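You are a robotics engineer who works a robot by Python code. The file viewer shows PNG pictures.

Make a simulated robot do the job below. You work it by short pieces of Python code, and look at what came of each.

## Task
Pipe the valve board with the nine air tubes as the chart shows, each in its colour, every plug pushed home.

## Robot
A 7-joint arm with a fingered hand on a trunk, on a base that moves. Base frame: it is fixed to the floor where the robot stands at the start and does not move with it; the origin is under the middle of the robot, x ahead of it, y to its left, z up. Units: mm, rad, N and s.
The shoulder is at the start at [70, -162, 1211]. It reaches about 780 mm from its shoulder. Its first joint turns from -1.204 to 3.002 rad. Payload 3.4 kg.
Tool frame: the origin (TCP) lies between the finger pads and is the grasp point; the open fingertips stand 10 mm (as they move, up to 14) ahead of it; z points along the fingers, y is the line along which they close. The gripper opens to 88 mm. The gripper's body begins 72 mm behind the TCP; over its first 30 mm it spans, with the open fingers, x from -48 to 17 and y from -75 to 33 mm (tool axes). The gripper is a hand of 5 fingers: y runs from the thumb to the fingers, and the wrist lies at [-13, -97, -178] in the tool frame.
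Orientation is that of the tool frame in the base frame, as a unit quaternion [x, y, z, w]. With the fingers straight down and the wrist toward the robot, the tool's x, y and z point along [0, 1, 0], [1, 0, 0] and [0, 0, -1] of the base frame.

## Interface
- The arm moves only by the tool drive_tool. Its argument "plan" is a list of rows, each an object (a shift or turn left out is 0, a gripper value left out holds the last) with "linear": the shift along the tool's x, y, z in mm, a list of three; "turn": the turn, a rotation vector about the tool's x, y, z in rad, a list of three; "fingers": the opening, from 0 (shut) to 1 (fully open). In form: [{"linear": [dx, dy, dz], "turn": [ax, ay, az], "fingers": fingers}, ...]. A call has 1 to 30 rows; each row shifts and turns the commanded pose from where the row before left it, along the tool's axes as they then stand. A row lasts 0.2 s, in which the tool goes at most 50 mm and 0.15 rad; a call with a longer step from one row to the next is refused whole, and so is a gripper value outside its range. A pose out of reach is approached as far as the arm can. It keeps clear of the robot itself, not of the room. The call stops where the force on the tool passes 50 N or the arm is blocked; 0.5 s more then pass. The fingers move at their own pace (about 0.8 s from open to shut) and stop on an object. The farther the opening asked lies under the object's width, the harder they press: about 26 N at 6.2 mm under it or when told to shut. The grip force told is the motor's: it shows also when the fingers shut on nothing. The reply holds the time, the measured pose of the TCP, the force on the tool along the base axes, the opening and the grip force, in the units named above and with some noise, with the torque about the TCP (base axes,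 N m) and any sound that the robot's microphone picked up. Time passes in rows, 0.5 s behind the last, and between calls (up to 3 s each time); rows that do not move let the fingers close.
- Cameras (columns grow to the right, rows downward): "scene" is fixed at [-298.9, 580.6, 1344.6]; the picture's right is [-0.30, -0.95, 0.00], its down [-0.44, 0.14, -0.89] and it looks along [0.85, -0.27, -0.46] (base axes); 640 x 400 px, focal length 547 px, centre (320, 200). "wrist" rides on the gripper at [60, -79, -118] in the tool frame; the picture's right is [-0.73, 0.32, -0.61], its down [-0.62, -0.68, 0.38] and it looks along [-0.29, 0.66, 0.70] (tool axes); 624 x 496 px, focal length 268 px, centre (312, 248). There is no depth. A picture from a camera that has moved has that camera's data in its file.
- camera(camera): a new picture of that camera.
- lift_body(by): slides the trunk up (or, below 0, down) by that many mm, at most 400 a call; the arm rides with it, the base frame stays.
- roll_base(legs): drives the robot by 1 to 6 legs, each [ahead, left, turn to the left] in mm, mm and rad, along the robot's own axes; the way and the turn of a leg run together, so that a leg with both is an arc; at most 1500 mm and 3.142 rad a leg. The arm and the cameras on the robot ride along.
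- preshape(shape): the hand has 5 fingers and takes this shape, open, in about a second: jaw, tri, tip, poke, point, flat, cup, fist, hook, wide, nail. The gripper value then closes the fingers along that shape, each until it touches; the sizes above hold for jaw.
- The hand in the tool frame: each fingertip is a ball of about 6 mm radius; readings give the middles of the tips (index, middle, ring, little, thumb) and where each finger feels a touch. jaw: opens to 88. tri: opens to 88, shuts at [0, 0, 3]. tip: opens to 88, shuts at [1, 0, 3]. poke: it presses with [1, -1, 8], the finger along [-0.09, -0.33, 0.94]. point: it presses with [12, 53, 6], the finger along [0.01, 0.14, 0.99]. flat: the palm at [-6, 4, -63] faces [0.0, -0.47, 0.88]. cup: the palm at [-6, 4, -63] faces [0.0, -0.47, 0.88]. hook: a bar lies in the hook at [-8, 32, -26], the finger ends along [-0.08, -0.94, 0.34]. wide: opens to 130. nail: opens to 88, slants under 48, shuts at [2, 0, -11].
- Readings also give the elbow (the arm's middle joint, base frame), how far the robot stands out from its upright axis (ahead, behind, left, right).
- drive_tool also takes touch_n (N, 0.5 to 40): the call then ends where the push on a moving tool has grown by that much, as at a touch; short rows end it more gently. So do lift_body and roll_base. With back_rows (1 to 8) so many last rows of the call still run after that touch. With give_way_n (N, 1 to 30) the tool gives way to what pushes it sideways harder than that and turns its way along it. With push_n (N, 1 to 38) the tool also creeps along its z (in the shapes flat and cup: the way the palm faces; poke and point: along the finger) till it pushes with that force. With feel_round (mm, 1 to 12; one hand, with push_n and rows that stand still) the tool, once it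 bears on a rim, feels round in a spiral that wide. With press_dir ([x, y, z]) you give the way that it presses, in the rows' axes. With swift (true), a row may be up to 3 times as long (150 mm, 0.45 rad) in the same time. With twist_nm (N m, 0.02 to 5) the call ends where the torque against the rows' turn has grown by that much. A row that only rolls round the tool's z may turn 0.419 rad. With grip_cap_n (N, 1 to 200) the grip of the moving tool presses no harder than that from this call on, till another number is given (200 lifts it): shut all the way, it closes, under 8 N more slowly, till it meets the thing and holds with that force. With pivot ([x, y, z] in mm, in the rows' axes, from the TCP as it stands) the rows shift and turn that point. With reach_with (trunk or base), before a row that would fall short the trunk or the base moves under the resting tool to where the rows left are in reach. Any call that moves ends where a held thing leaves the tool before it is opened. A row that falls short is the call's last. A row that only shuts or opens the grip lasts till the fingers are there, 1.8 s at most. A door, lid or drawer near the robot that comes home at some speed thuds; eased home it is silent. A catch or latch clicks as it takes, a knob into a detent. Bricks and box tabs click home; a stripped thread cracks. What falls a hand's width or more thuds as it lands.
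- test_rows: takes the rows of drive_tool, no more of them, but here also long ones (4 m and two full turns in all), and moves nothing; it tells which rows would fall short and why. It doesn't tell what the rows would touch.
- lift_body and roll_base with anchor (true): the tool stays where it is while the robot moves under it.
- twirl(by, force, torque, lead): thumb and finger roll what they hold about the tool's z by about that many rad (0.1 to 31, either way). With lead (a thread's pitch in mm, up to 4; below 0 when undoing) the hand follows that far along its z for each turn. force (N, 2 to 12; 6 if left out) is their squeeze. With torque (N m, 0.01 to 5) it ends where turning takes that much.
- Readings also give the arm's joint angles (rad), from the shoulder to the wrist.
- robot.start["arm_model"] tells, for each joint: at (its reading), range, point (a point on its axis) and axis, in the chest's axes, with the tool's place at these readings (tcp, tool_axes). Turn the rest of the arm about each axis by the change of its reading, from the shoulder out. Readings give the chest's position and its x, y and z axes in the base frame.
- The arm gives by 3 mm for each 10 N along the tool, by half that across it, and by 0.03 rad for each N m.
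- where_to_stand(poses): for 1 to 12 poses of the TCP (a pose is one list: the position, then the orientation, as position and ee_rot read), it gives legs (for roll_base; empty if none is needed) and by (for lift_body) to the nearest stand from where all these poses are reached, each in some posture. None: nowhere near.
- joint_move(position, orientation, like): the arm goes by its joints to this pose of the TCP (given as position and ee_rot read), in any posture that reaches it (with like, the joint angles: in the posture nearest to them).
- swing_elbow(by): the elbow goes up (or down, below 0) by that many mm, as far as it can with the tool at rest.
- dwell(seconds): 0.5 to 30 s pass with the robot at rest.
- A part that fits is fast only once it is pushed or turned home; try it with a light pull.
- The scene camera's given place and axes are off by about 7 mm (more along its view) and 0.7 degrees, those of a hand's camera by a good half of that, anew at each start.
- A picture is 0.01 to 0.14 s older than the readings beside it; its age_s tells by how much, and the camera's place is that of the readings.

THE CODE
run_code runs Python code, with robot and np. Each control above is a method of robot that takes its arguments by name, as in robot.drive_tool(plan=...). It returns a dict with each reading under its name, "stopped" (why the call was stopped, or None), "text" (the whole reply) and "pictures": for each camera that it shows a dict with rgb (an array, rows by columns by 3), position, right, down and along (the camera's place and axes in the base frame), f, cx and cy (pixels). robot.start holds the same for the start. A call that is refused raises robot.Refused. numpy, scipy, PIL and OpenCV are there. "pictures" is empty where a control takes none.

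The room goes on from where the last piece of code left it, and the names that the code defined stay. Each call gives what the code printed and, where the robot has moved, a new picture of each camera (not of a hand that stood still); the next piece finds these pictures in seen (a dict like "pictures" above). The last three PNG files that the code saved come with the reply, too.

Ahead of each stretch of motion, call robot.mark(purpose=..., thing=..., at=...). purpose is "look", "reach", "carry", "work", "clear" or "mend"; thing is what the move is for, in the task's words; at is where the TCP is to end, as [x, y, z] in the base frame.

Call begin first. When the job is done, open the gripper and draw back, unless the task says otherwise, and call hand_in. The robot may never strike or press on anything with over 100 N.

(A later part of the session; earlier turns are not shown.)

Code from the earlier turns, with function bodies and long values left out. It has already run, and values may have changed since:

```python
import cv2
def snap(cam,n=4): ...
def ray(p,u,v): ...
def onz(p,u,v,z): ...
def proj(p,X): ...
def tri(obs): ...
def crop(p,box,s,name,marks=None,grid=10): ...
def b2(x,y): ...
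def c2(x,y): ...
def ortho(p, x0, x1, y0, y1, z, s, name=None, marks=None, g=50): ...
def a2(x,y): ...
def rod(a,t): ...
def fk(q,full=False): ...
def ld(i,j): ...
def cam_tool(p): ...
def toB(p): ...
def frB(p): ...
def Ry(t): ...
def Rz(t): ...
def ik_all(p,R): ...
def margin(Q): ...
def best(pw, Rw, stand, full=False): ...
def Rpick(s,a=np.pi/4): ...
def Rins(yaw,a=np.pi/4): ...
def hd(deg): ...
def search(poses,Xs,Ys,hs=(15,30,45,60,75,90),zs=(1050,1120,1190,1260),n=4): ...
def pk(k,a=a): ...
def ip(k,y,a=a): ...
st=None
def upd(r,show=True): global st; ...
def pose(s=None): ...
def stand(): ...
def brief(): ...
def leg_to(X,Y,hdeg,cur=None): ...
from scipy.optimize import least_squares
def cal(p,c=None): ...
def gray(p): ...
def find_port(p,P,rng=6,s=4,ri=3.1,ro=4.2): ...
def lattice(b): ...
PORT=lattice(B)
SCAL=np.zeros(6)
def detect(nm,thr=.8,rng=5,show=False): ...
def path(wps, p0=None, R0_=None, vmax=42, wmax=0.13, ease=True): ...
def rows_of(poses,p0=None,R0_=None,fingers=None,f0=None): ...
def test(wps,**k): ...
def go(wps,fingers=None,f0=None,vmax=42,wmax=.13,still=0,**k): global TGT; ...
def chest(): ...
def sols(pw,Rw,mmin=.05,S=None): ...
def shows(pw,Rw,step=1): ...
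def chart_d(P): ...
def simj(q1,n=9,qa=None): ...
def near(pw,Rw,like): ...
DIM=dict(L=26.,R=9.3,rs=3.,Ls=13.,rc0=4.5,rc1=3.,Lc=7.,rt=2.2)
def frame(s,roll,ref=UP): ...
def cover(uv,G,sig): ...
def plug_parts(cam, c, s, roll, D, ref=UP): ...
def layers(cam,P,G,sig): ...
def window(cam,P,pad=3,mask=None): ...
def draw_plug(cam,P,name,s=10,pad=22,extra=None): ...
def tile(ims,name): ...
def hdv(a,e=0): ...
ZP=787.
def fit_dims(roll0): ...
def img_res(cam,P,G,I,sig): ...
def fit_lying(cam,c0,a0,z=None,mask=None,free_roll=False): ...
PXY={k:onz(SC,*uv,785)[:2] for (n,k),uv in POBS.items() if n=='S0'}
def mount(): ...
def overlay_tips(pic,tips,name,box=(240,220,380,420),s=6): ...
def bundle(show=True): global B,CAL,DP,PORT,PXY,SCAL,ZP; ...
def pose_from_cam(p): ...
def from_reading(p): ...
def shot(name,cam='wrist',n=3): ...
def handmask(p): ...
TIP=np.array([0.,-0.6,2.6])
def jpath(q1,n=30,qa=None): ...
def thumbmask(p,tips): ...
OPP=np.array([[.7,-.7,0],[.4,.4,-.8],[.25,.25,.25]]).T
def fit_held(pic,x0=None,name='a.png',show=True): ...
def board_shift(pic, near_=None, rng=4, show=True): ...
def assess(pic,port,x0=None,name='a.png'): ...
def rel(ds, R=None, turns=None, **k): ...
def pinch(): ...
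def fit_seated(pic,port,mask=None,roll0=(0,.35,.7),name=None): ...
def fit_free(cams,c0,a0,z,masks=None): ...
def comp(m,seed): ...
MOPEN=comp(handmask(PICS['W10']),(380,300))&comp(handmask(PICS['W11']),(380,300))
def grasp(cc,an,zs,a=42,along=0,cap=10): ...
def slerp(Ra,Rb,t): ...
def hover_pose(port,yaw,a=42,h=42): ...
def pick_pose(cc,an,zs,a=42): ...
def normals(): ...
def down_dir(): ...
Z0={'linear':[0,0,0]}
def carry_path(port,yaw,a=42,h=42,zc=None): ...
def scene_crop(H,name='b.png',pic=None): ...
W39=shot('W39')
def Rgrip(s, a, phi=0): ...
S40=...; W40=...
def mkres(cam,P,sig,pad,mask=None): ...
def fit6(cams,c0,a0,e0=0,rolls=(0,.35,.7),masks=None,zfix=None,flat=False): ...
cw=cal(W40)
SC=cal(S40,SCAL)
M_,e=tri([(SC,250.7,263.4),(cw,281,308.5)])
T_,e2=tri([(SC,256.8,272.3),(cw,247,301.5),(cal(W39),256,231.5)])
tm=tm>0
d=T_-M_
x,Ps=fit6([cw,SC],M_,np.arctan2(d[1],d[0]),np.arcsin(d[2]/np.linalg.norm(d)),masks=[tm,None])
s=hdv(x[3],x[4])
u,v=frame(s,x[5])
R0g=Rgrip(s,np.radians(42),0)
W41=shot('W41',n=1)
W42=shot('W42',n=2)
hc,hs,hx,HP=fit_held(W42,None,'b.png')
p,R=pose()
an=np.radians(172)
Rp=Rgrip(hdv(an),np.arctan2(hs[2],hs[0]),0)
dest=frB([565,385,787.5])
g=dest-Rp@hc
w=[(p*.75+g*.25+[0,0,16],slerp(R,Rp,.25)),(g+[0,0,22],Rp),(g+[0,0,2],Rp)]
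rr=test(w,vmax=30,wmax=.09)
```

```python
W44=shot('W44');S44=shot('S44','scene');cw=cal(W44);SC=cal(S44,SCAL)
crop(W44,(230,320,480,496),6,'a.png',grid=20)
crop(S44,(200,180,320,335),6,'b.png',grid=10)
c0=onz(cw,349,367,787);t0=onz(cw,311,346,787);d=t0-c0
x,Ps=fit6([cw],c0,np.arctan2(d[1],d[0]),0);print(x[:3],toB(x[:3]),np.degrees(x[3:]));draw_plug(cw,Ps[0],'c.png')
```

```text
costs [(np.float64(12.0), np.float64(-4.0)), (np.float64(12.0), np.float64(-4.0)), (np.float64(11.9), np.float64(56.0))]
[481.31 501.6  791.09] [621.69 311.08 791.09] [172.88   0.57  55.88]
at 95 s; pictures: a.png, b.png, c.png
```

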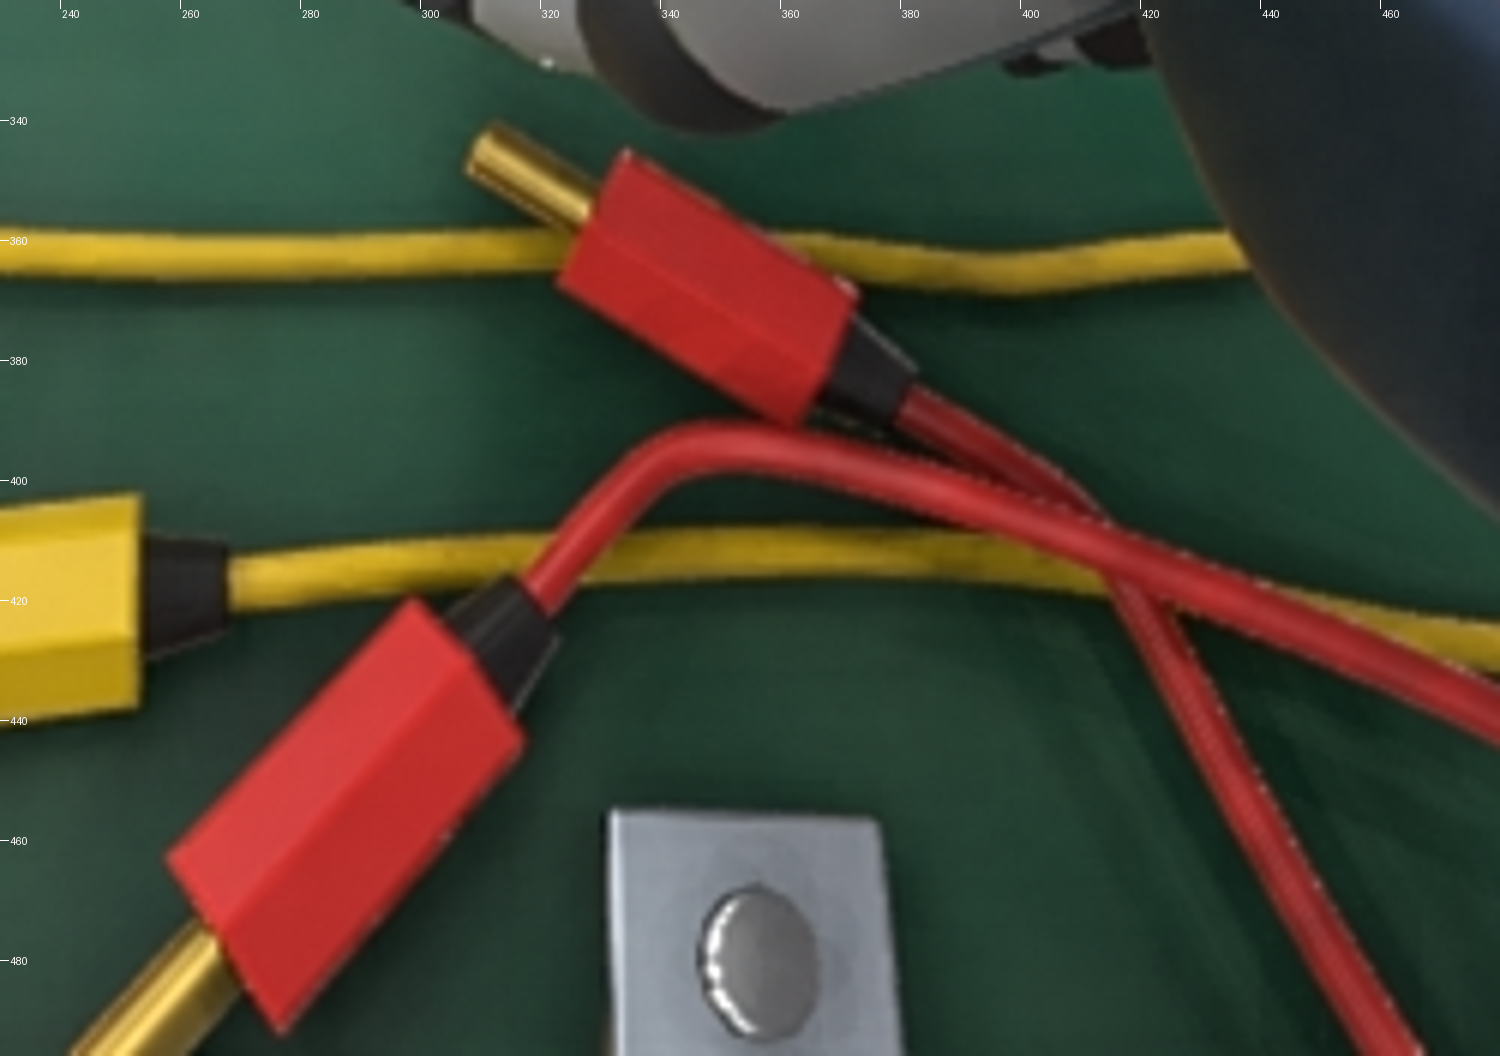

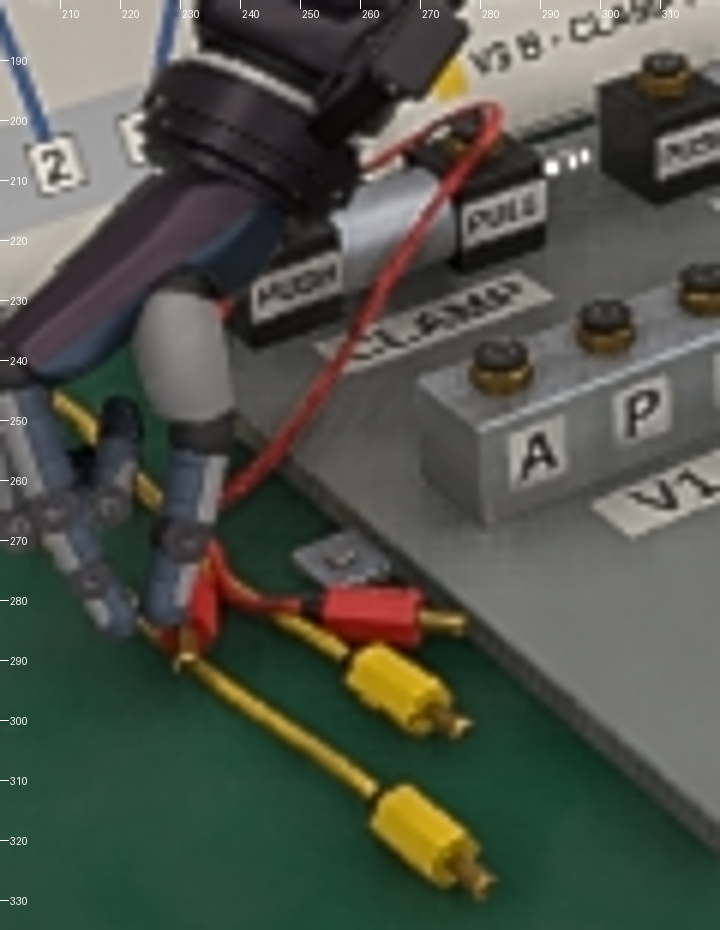

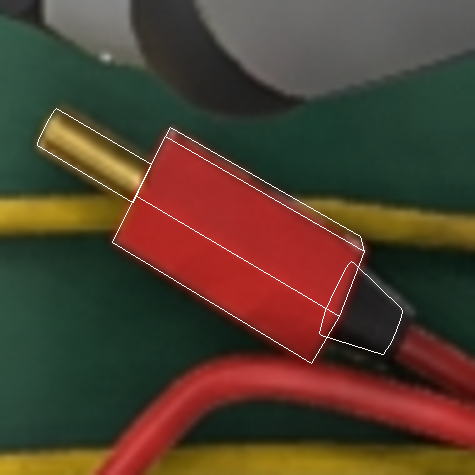

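```python
for k,uv,an in(('Ly1',(135,361),np.radians(203)),('Ly2',(227,423),np.radians(203)),('Lr1',(287,453),np.radians(245))):
    x1,Ps=fit6([cw],onz(cw,*uv,787),an,0,rolls=(0,));print(k,x1[:3],toB(x1[:3]),np.degrees(x1[3:]))
    if k=='Ly2': draw_plug(cw,Ps[0],'a.png');xy2=x1
print(tri([(SC,230.8,290),(cw,310.5,345)]),'stem tip')
print(tri([(SC,278,283.7),(cal(W40),185,296)]))
ortho(cw,420,560,420,560,787,6,'b.png',g=20)
```

```text
costs [(np.float64(11.3), np.float64(-1.0))]
Ly1 [368.89 457.34 789.03] [500.93 307.09 789.03] [203.11  -0.62  -0.52]
  costs [(np.float64(11.6), np.float64(0.0))]
Ly2 [431.25 450.76 788.1 ] [557.47 279.97 788.1 ] [208.05  -1.13   0.21]
  costs [(np.float64(11.0), np.float64(21.0))]
Lr1 [465.14 450.67 789.38] [589.36 268.53 789.38] [244.69  -1.79  20.86]
(array([456.05, 505.25, 792.02]), [0.7, 0.7]) stem tip
(array([451.11, 428.09, 791.54]), [1.9, 1.9])
at 95 s; pictures: a.png, b.png
```

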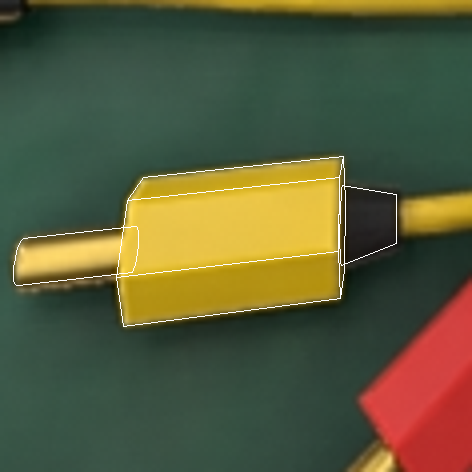

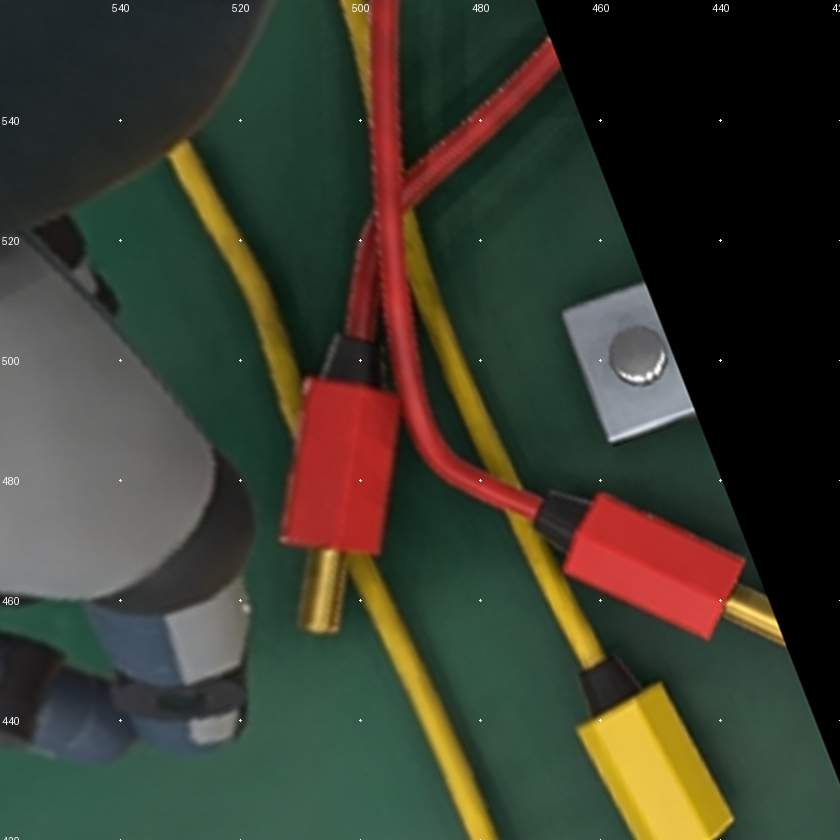

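```python
BOOT=13+5.5
def pick_pose(cc,an,zs=780.,a=42,back=BOOT,phi=0):
    s=hdv(an);Rp=Rgrip(s,np.radians(a),np.radians(phi));g=np.array([cc[0],cc[1],zs+7.3])-s*back-Rp@TIP
    return g,Rp,g+[0,0,24]-s*8-Rp[:,1]*3
def reach_path(hov,Rp,up=40):
    p,R=pose();zc=max(p[2],hov[2])+up
    def at(t,z): q=p*(1-t)+hov*t;q[2]=z;return q
    return [(at(.15,p[2]+(zc-p[2])*.8),slerp(R,Rp,.12)),(at(.55,zc),slerp(R,Rp,.55)),(hov+[0,0,22],slerp(R,Rp,.97)),(hov,Rp)]
cc=np.array([*PXY['Lb1'],ZP]);an=-2.68
g,Rp,hov=pick_pose(cc,an);w=reach_path(hov,Rp,20)
rr=test(w+[(g,Rp)])
if 'every row' in rr['text']:
    robot.mark(purpose='reach',thing='first plug of the left blue air tube',at=g.round().tolist())
    r=go(w,fingers=.32,still=1,grip_cap_n=10)
    W45=shot('W45');cw=cal(W45);x,Ps=fit6([cw],cc,an,0,rolls=(0,),masks=[MOPEN],zfix=ZP,flat=True);print(x[:3],np.degrees(x[3:]));draw_plug(cw,Ps[0],'a.png',pad=60)
```

```text
7 every row is in reach
fingertips at the last pose, as now bent (base frame): [[374.0, 667.0, 786.0], [410.0, 676.0, 813.0], [424.0, 679.0, 810.0], [434.0, 683.0, 807.0], [381.0, 656.0, 787.0]]
t 96.8 stop None p [390.2 665.6 813.4] F [-0.2, 0.1, -0.9] open 26.5 grip 0.1 q [ 0.82  0.35 -0.99  0.88  1.84 -1.27 -0.69] marg 0.14
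  err [1.7 0.9 0.2] [ 0. -1.  6.]
  costs [(np.float64(8.0), np.float64(-3.0))]
[362.3  654.26 787.48] [-153.3    -0.06   -3.37]
at 97 s; pictures: scene, wrist, a.png
```

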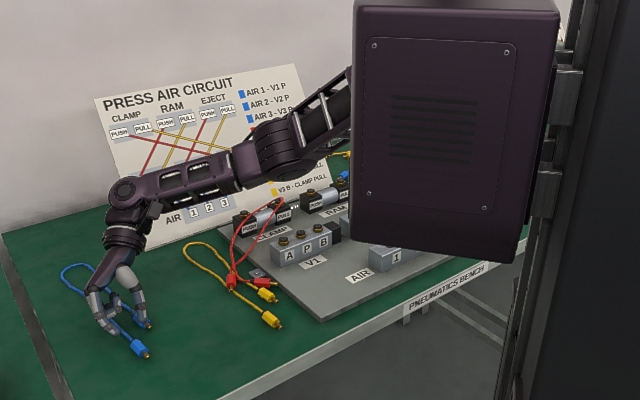

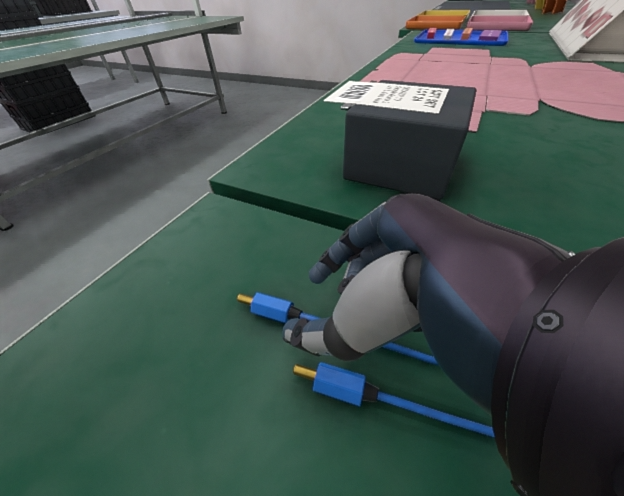

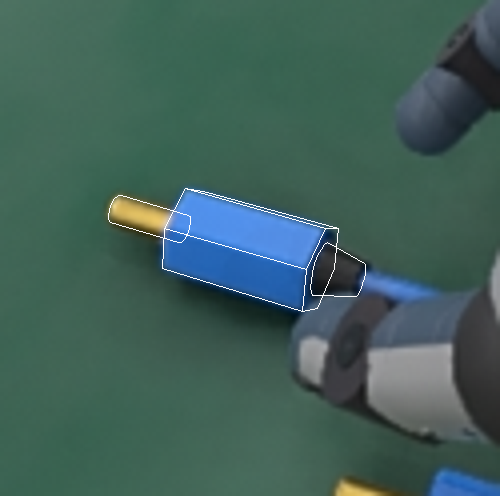

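```python
g,Rp,hov=pick_pose(x[:3],x[3])
r=go([(g+[0,0,9]-hdv(x[3])*2,Rp),(g+[0,0,2.5],Rp)],vmax=14)
r=upd(robot.drive_tool(plan=[Z0]*2,push_n=3,press_dir=down_dir()));normals()
r=upd(robot.drive_tool(plan=[{'fingers':0.}]+[Z0]*4,push_n=3,press_dir=down_dir(),grip_cap_n=10));normals()
W46=shot('W46',n=1);crop(W46,(220,250,360,360),7,'a.png',grid=20)
```

```text
t 97.8 stop None p [379.2 662.9 789.2] F [-0.1, 0.0, 1.3] open 26.5 grip 0.1 q [ 0.78  0.32 -0.99  0.84  1.83 -1.24 -0.73] marg 0.17
  err [-0.9 -1.  -2.5] [-2. -2.  2.]
t 98.7 stop None p [379.1 663.7 790.6] F [0.9, -0.1, 2.9] open 27.2 grip 0.0 q [ 0.79  0.32 -0.99  0.83  1.83 -1.24 -0.74] marg 0.17
   thumb centre [  1.9 -20.7   3. ] z 789.7 touch-centre (tool) [-5.6 -2.6  7. ] elev -73.0
t 100.2 stop None p [378.1 662.1 789.8] F [-0.1, 0.0, 1.8] open 7.0 grip 7.9 q [ 0.78  0.32 -0.99  0.83  1.83 -1.24 -0.74] marg 0.17
   index centre [1.3 7.2 2.8] z 788.6 touch-centre (tool) [ 0.1 -4.2  1.6] elev -14.0
   thumb centre [ 1.3 -9.6  2.2] z 789.1 touch-centre (tool) [-0.8  3.1  2.9] elev -39.0
at 100 s; pictures: scene, wrist, a.png
```

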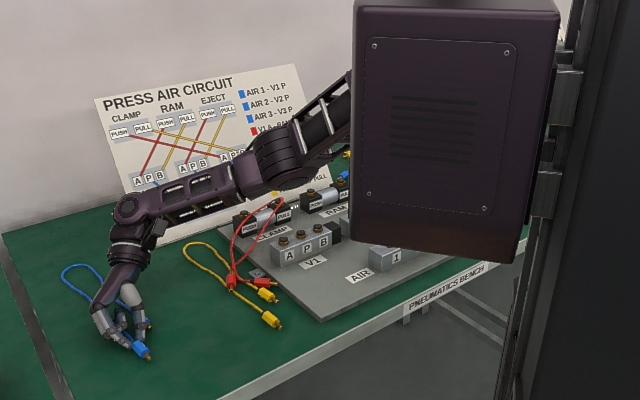

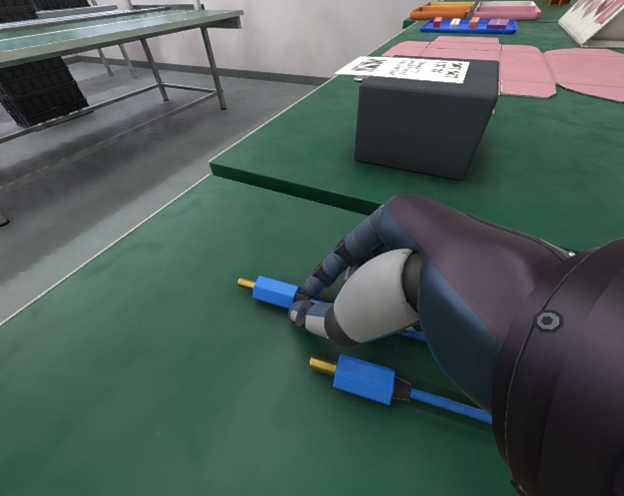

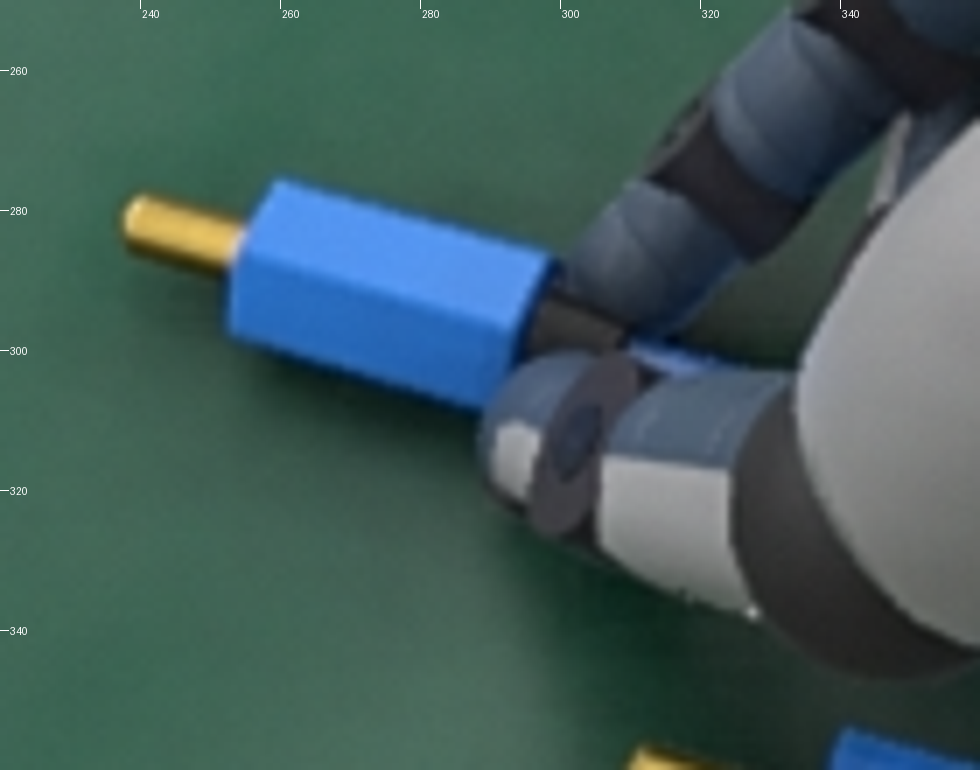

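```python
robot.mark(purpose='carry',thing='blue air tube plug to V1 P',at=(PORT['V1P']+[0,0,38]).round().tolist())
r=rel([[0,0,z] for z in(3,9,17,25)],still=1);normals()
W47=shot('W47',n=2);crop(W47,(220,250,360,360),7,'a.png',grid=20)
```

```text
t 101.7 stop None p [379.5 662.8 814.8] F [-0.2, 0.1, 0.2] open 2.5 grip 3.9 q [ 0.79  0.37 -0.98  0.96  1.82 -1.24 -0.63] marg 0.17
  moved [ 1.4  0.7 25. ] asked [ 0  0 25] None [1.3, 7.0, 4.4] [-0.1, -8.9, 2.0]
   index centre [1.3 7.  4.4] z 812.4 touch-centre (tool) [-0.2 -4.9 -0.5] elev 3.0
   thumb centre [-0.1 -8.9  2. ] z 813.3 touch-centre (tool) [-0.4  4.   1.3] elev -17.0
at 102 s; pictures: scene, wrist, a.png
```

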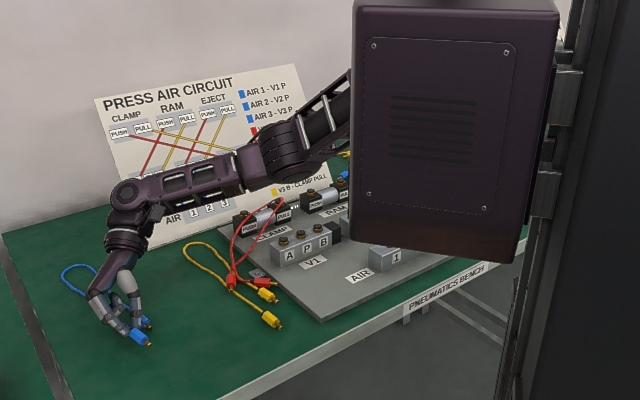

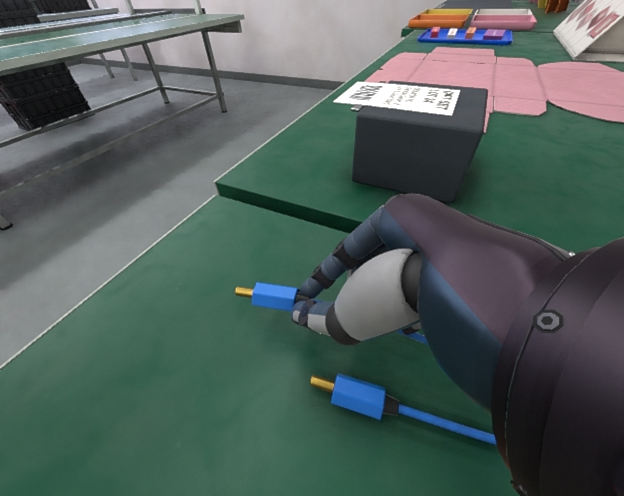

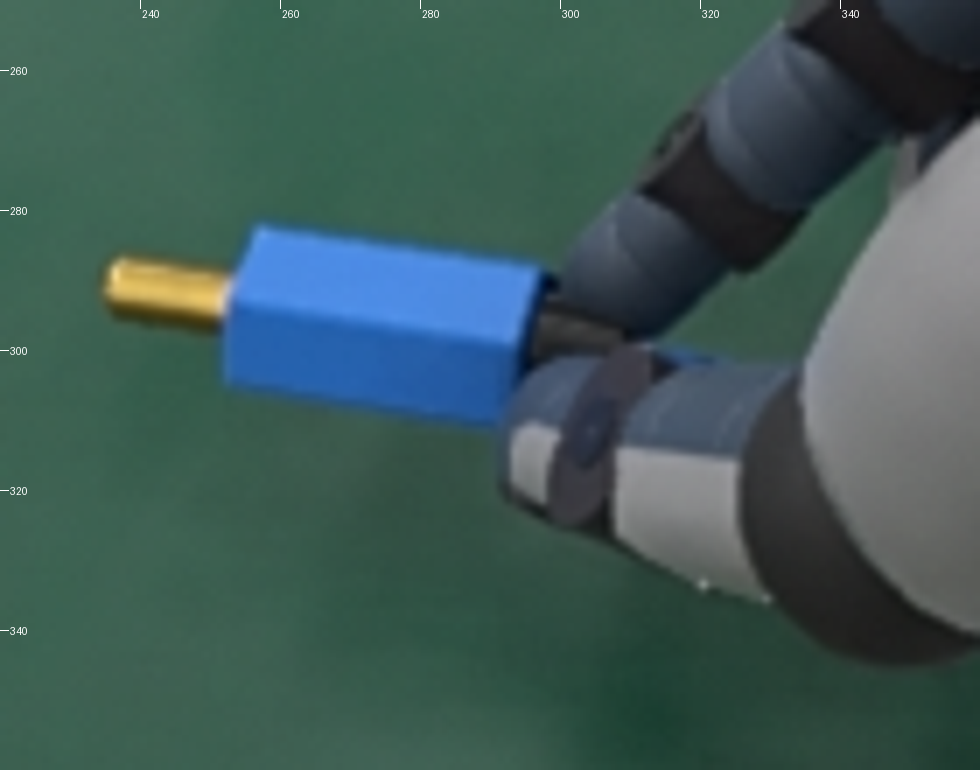

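```python
r=upd(robot.drive_tool(plan=[{'fingers':0.}]+[Z0]*2,grip_cap_n=11));normals()
W48=shot('W48',n=2);crop(W48,(220,250,360,360),7,'a.png',grid=20)
for yaw in (110,120):
    w,ph,Ri=carry_path('V1P',yaw,42,62,915)
    rr=test(w+[(ph-[0,0,40],Ri)],vmax=36,wmax=.11)
```

```text
t 102.3 stop None p [379.6 662.6 814.6] F [0.0, 0.3, 0.3] open 2.4 grip 4.7 q [ 0.79  0.37 -0.98  0.96  1.82 -1.24 -0.63] marg 0.17
   index centre [1.6 7.1 4.1] z 812.6 touch-centre (tool) [-1.  -3.9 -0.6] elev -3.0
   thumb centre [-0.8 -9.6  2.8] z 812.0 touch-centre (tool) [1.1 5.  1.1] elev -1.0
18 every row is in reach
fingertips at the last pose, as now bent (base frame): [[523.0, 369.0, 856.0], [503.0, 341.0, 898.0], [509.0, 342.0, 912.0], [512.0, 344.0, 922.0], [533.0, 357.0, 858.0]]
18 every row is in reach
fingertips at the last pose, as now bent (base frame): [[522.0, 368.0, 857.0], [507.0, 337.0, 898.0], [513.0, 339.0, 912.0], [515.0, 341.0, 922.0], [534.0, 358.0, 859.0]]
at 102 s; pictures: scene, wrist, a.png
```

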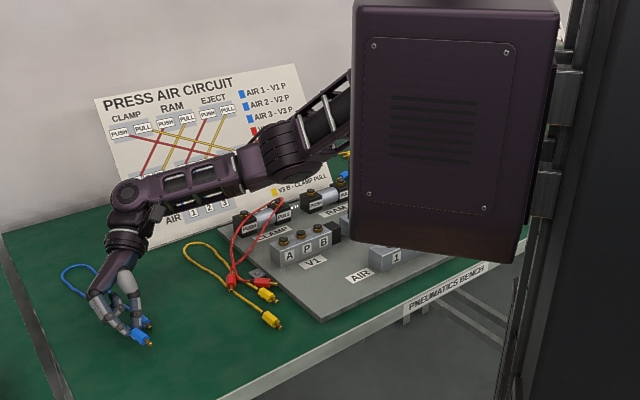

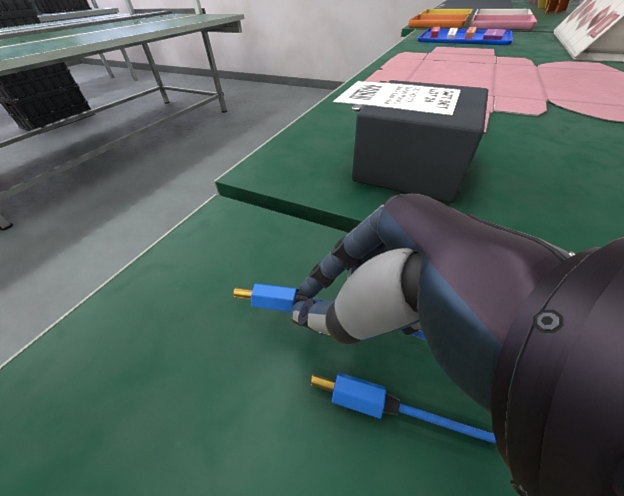

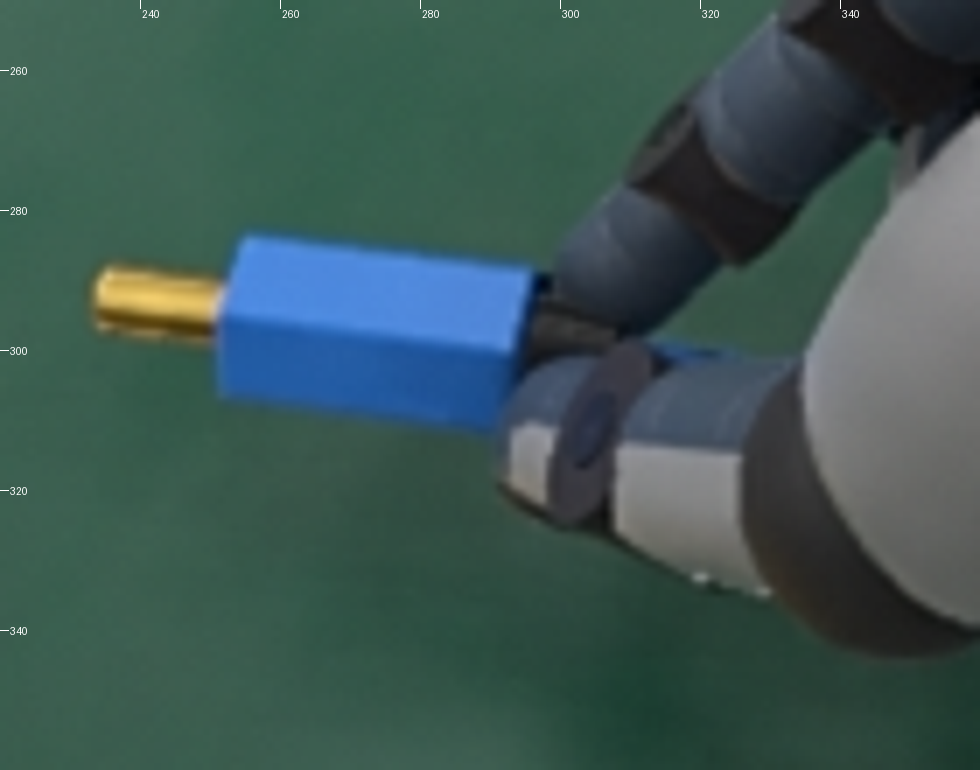

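```python
r=upd(robot.dwell(seconds=2));normals()
W49=shot('W49',n=2);crop(W49,(220,250,360,360),7,'a.png',grid=20)
```

```text
t 104.3 stop None p [379.6 662.7 814.6] F [0.6, 0.1, 0.1] open 2.2 grip 5.4 q [ 0.79  0.37 -0.98  0.96  1.82 -1.24 -0.63] marg 0.17
   index centre [1.6 7.1 4.1] z 812.6 touch-centre (tool) [-1.3 -4.5  0.3] elev -13.0
   thumb centre [-0.8 -9.6  2.8] z 812.0 touch-centre (tool) [1.  4.7 1.3] elev -4.0
at 104 s; pictures: scene, wrist, a.png
```

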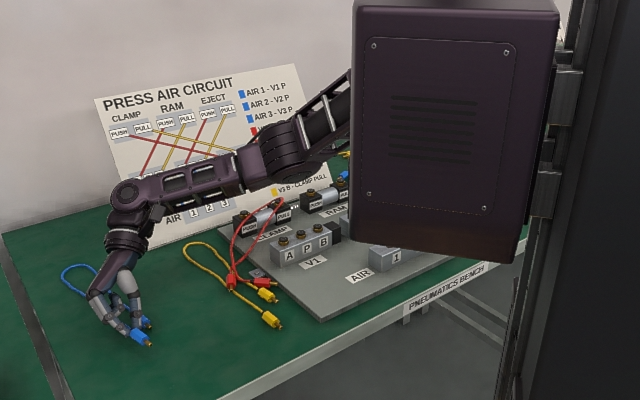

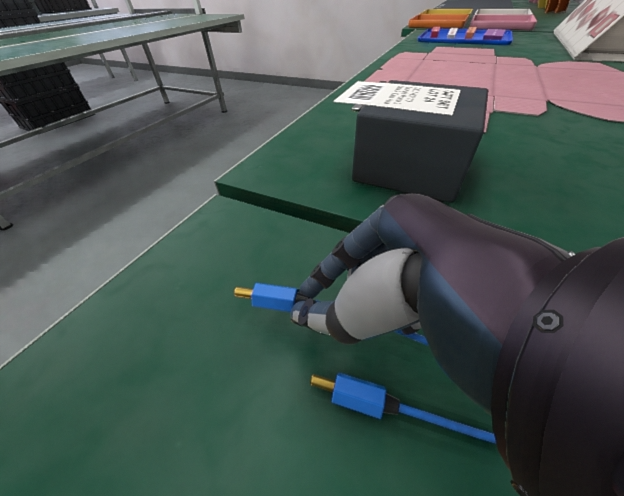

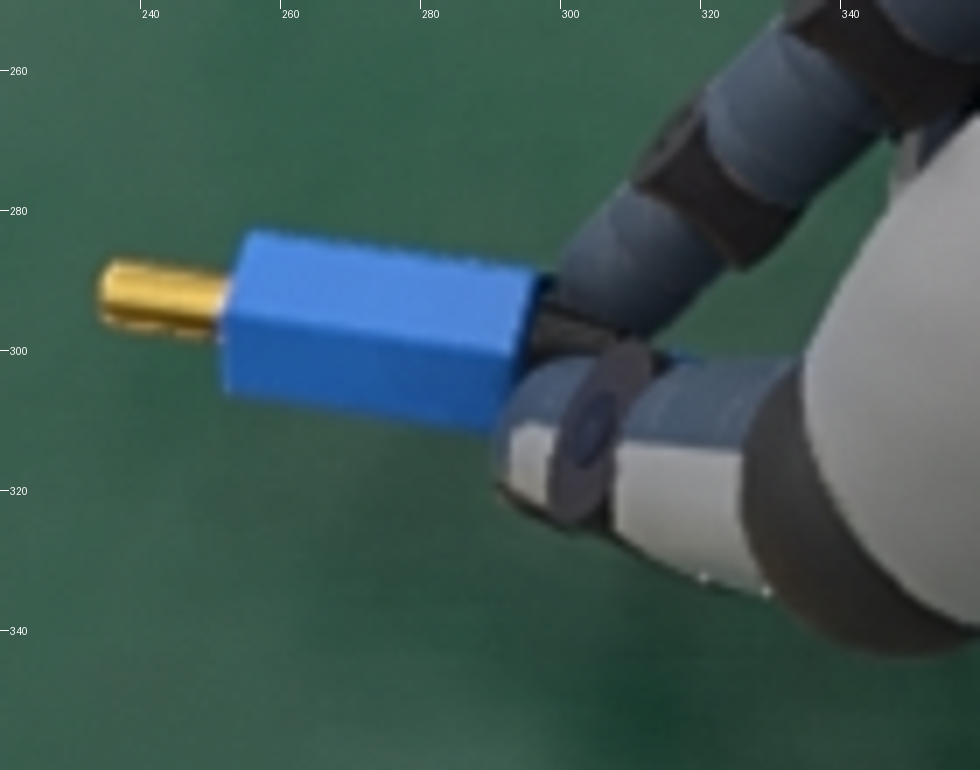

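```python
def fit_held(pic,x0=None,name='a.png',show=True,back=None):
    back=BOOT if back is None else back
    mt=dict(mount());mt['rgb']=pic['rgb'];tips=np.array(pic['reply']['fingertips']);mid=(tips[0]+tips[4])/2
    tm=thumbmask(pic,tips);Y=np.array([0,1.,0])
    def sv(x): return np.array([np.cos(x[3])*np.cos(x[4]),np.sin(x[4]),np.sin(x[3])*np.cos(x[4])])
    def mk(x): s=sv(x);return x[:3],s,plug_parts(mt,x[:3],s,x[5],DIM,ref=Y)
    def prior(x):
        c,s=x[:3],sv(x);d=mid-c;d=d-s*(d@s);n=np.cross(s,Y)
        return np.array([d@Y/.5,(d@n)/1.5,x[4]/.15])
    # start from the colour blob
    f=pic['rgb'].astype(float);sat=(f.max(2)-f.min(2))/(f.max(2)+1)
    starts=[x0] if x0 is not None else []
    if x0 is None:
        cand=[]
        for aa in np.radians(np.arange(0,75,6)):
            for sd in(-.15,0,.15):
                x=np.array([0,0,0,aa,sd,.4]);x[:3]=mid+sv(x)*back
                uv=proj(mt,np.array([x[:3]+sv(x)*t+np.cross(sv(x),[.4,-.5,-.75])*l for t in(-9,-3,3,9) for l in(-4,0,4)])).astype(int)
                v=f[uv[:,1],uv[:,0]];cand.append((np.std(v,0).sum()-100*sat[uv[:,1],uv[:,0]].mean()+60*abs(sd)+200*np.mean((v[:,1]>v[:,0]*1.15)&(v[:,1]>v[:,2])),x))
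        xb=min(cand,key=lambda t:t[0])[1];starts=[np.r_[xb[:5],rr] for rr in(0,.35,.7)]
    out=[]
    for x in starts:
        x=np.array(x,float)
        for sig,pad in((1.5,5),(.7,2.5)):
            g_=mkres(mt,mk(x)[2],sig,pad,tm)
            o=least_squares(lambda x:np.concatenate([g_(mk(x)[2]),np.repeat(prior(x)*4,16)]),x,loss='soft_l1',f_scale=6,x_scale=[1,1,1,.05,.05,.1],max_nfev=14,ftol=1e-4);x=o.x
        out.append((o.cost/len(o.fun),x))
    out.sort(key=lambda t:t[0]);x=out[0][1];c,s,P=mk(x)
    if show: print('held c',c,'a',np.degrees(x[3]).round(1),'side',np.degrees(x[4]).round(1),'roll',np.degrees(x[5]).round(),'back',round((c-mid)@s,1),'off',(prior(x)*[.5,1.5,1])[:2],'cost',[round(t[0],1) for t in out])
    if name: draw_plug(mt,P,name)
    return c,s,x,P
hc,hs,hx,HP=fit_held(W49,None,'c.png')
w,ph,Ri=carry_path('V1P',115,42,62,915)
rr=test(w+[(ph-[0,0,40],Ri)],vmax=36,wmax=.11)
if 'every row' in rr['text']:
    r=go(w,still=1,vmax=36,wmax=.11);normals()
    W50=shot('W50');H=assess(W50,'V1P');scene_crop(H)
```

```text
held c [ 9.18 -0.22 16.84] a 64.9 side 5.2 roll -36.0 back 15.9 off [0.41 2.26] cost [np.float64(8.0), np.float64(8.2), np.float64(9.6)]
18 every row is in reach
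fingertips at the last pose, as now bent (base frame): [[524.0, 368.0, 857.0], [506.0, 339.0, 898.0], [511.0, 340.0, 912.0], [514.0, 343.0, 923.0], [534.0, 357.0, 859.0]]
t 106.2 stop stopped in row 7: the held thing left the tool; the commanded pose is now the measured one p [420.1 582.7 889.5] F [-0.3, 0.9, 0.9] open 0.1 grip 11.0 q [ 0.72  0.87 -0.98  1.86  1.53 -1.03 -0.39] marg 0.39
  err [-107.1  220.   -12.5] [-630.  875. -174.]
  no touch
held c [ 3.74 -1.41 22.67] a 67.6 side -1.1 roll 12.0 back 22.1 off [ 0.1  -3.07] cost [np.float64(6.3), np.float64(6.6), np.float64(6.7)]
board shift [0. 0. 0.] [] res None
tip-port (bench) [-53.73 238.41   9.47] axis [-0.58 -0.1  -0.81] tilt 36.1
scene tip,port [191.25 289.87] [300.73 232.3 ]
at 106 s; pictures: scene, wrist, c.png, a.png, b.png
```

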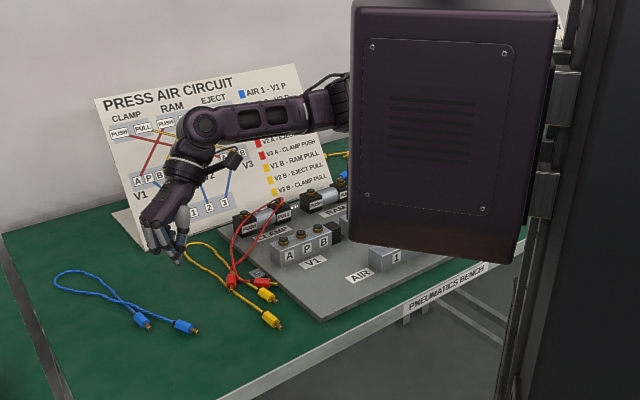

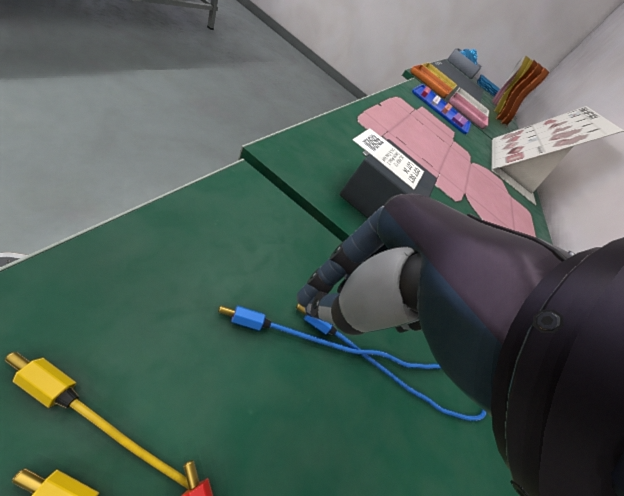

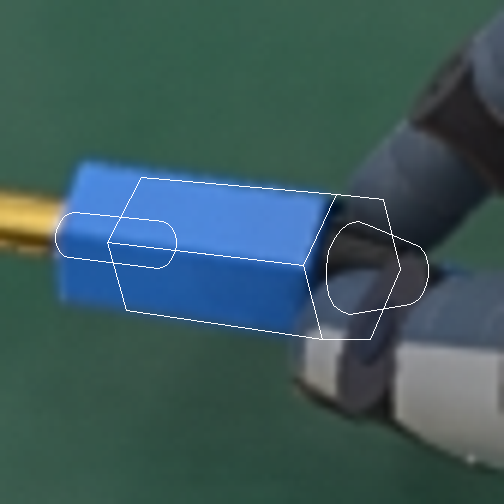

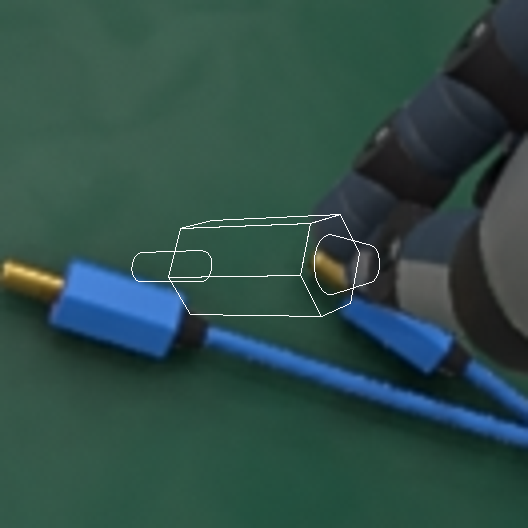

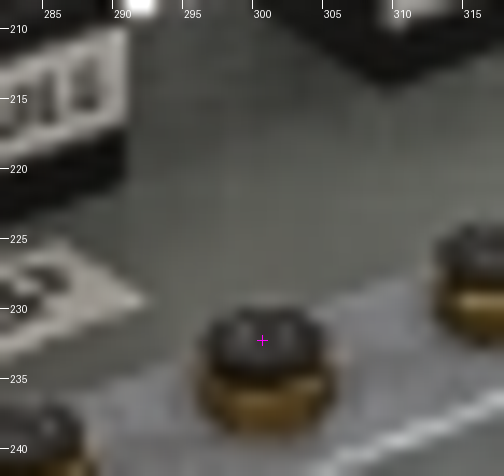

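```python
W51=shot('W51');S51=shot('S51','scene');cw=cal(W51);SC=cal(S51,SCAL)
c0=onz(cw,249,318,787);d=onz(cw,221,310,787)-c0
x,Ps=fit6([cw],c0,np.arctan2(d[1],d[0]),0,rolls=(0,),zfix=ZP,flat=True);print(x[:3],toB(x[:3]),np.degrees(x[3:]))
cc=x[:3];an=x[3]
robot.mark(purpose='mend',thing='fallen plug of the blue air tube',at=cc.round().tolist())
r=upd(robot.preshape(shape='nail'));print(st['fingertips'])
g,Rp,hov=pick_pose(cc,an,back=0,a=38);hov=hov+[0,0,10];p,R=pose()
w=[(p*.4+hov*.6+[0,0,8],slerp(R,Rp,.7)),(hov,Rp)]
rr=test(w+[(g,Rp)])
if 'every row' in rr['text']:
    r=go(w,fingers=.3,still=3,grip_cap_n=5);print(st['fingertips'])
    W52=shot('W52');S52=shot('S52','scene',8);crop(W52,(240,220,400,380),6,'a.png',grid=20)
    p,R=pose();uv=proj(SC,p+np.array(st['fingertips'])[[0,4]]@R.T);u,v=uv.mean(0).astype(int);crop(S52,(u-45,v-55,u+45,v+30),11,'b.png',marks=uv)
```

```text
costs [(np.float64(9.2), np.float64(-2.0))]
[391.25 587.9  787.51] [565.79 422.59 787.51] [-134.96   -0.06   -1.54]
t 107.1 stop None p [420.6 580.  890.4] F [0.2, -0.1, 0.5] open 78.5 grip 0.0 q [ 0.72  0.87 -0.98  1.86  1.53 -1.03 -0.39] marg 0.39
[[-0.5, 45.7, 2.9], [-7.1, -3.6, -38.9], [-20.7, -6.1, -47.0], [-30.7, -7.3, -53.1], [-0.2, -46.5, 1.6]]
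6 every row is in reach
fingertips at the last pose, as now bent (base frame): [[357.0, 622.0, 787.0], [414.0, 609.0, 816.0], [427.0, 617.0, 813.0], [436.0, 625.0, 811.0], [426.0, 554.0, 789.0]]
t 109.8 stop None p [398.9 594.2 821. ] F [0.0, 1.2, -1.0] open 26.3 grip 0.0 q [ 0.9   0.54 -1.27  1.13  2.   -1.32 -0.85] marg 0.09
  err [-0.8  1.2 -2.3] [ 2.  1. -5.]
[[1.9, 19.2, -9.4], [-7.7, -4.3, -39.3], [-20.7, -6.0, -45.7], [-31.1, -6.9, -52.5], [1.2, -20.7, -10.9]]
at 110 s; pictures: scene, wrist, a.png, b.png
```

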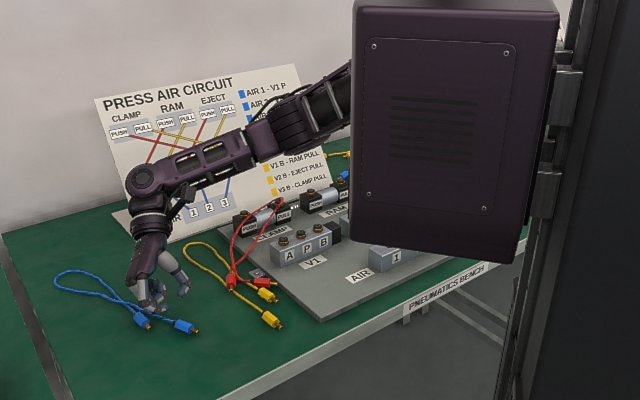

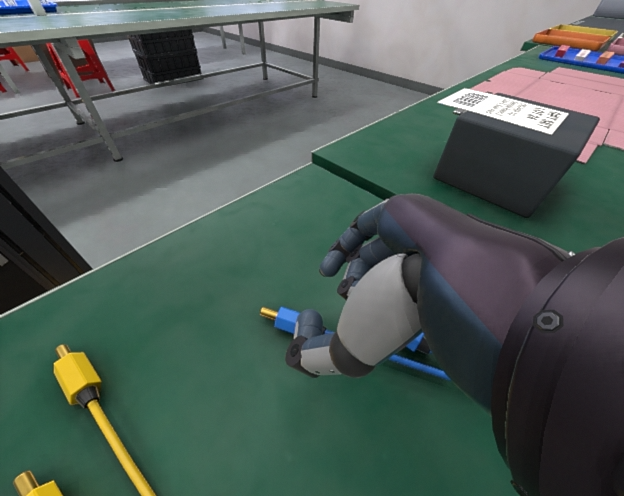

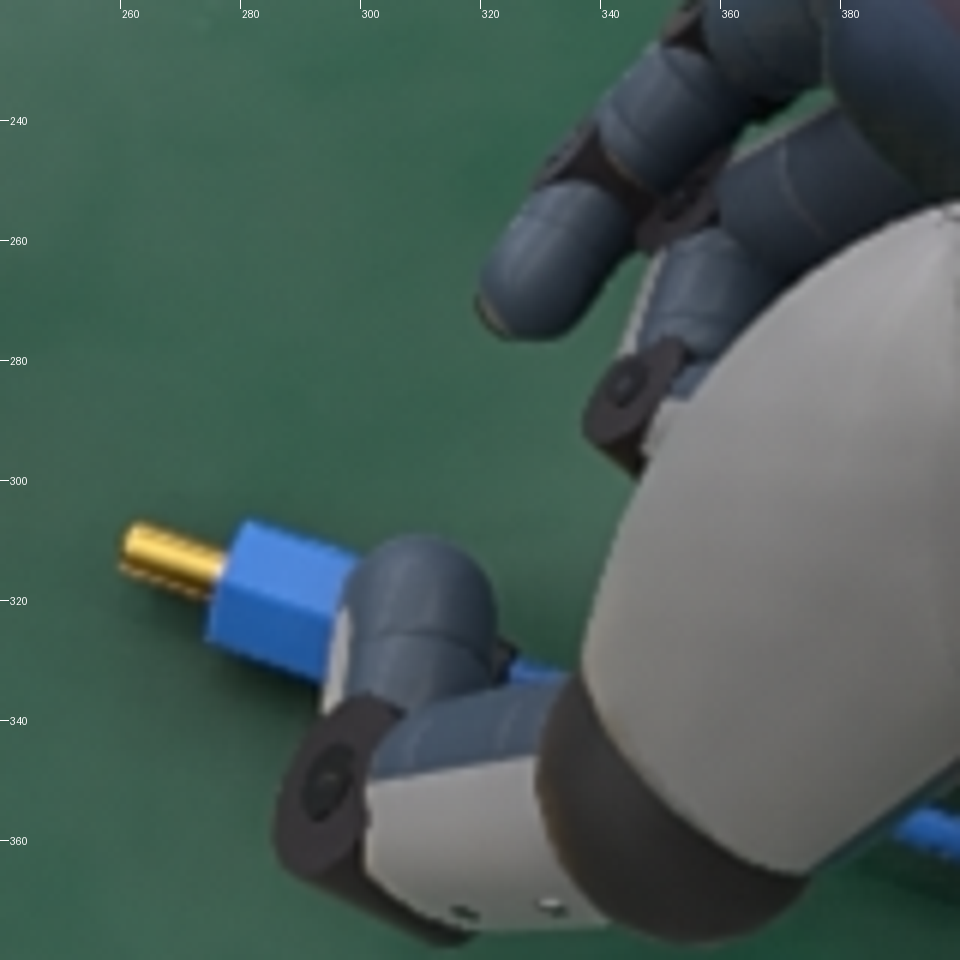

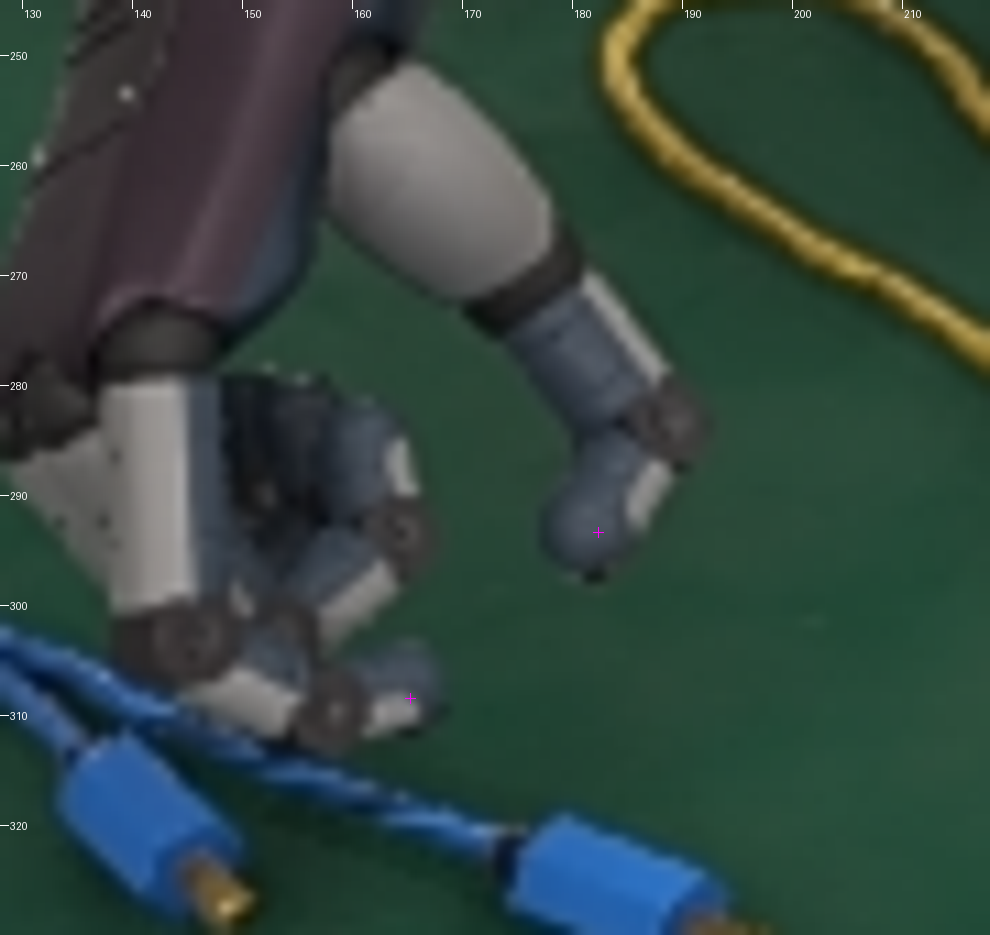

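```python
cw=cal(W52)
r=upd(robot.preshape(shape='tip'))
g,Rp,hov=pick_pose(cc,an,back=18,a=42,phi=3)
w=[(hov,Rp)]
rr=test(w+[(g,Rp)])
if 'every row' in rr['text']:
    r=go(w,fingers=.3,still=3,vmax=10,grip_cap_n=5);print(st['fingertips'])
    W53=shot('W53');cw=cal(W53);x,Ps=fit6([cw],cc,an,0,rolls=(0,),masks=[MOPEN],zfix=ZP,flat=True);print(x[:3],np.degrees(x[3:]));draw_plug(cw,Ps[0],'a.png',pad=60)
```

```text
t 110.7 stop None p [399.  594.1 821. ] F [-0.4, -0.4, 0.2] open 80.7 grip 0.0 q [ 0.9   0.54 -1.27  1.13  2.   -1.32 -0.85] marg 0.09
3 every row is in reach
fingertips at the last pose, as now bent (base frame): [[370.0, 634.0, 788.0], [429.0, 623.0, 815.0], [441.0, 631.0, 812.0], [450.0, 638.0, 810.0], [438.0, 566.0, 793.0]]
t 112.5 stop None p [413.1 606.2 815.9] F [-0.6, 0.2, 0.3] open 24.2 grip 0.0 q [ 0.98  0.42 -1.38  0.84  2.1  -1.42 -0.93] marg -0.0
  err [0.6 0.3 2.5] [-0.  1.  3.]
[[1.7, 13.4, 3.4], [-6.6, -2.9, -40.8], [-21.1, -5.9, -47.5], [-30.2, -7.2, -52.7], [-0.1, -16.7, 2.3]]
  costs [(np.float64(12.9), np.float64(-2.0))]
[391.48 587.03 787.48] [-136.16   -0.04   -2.27]
at 112 s; pictures: scene, wrist, a.png
```

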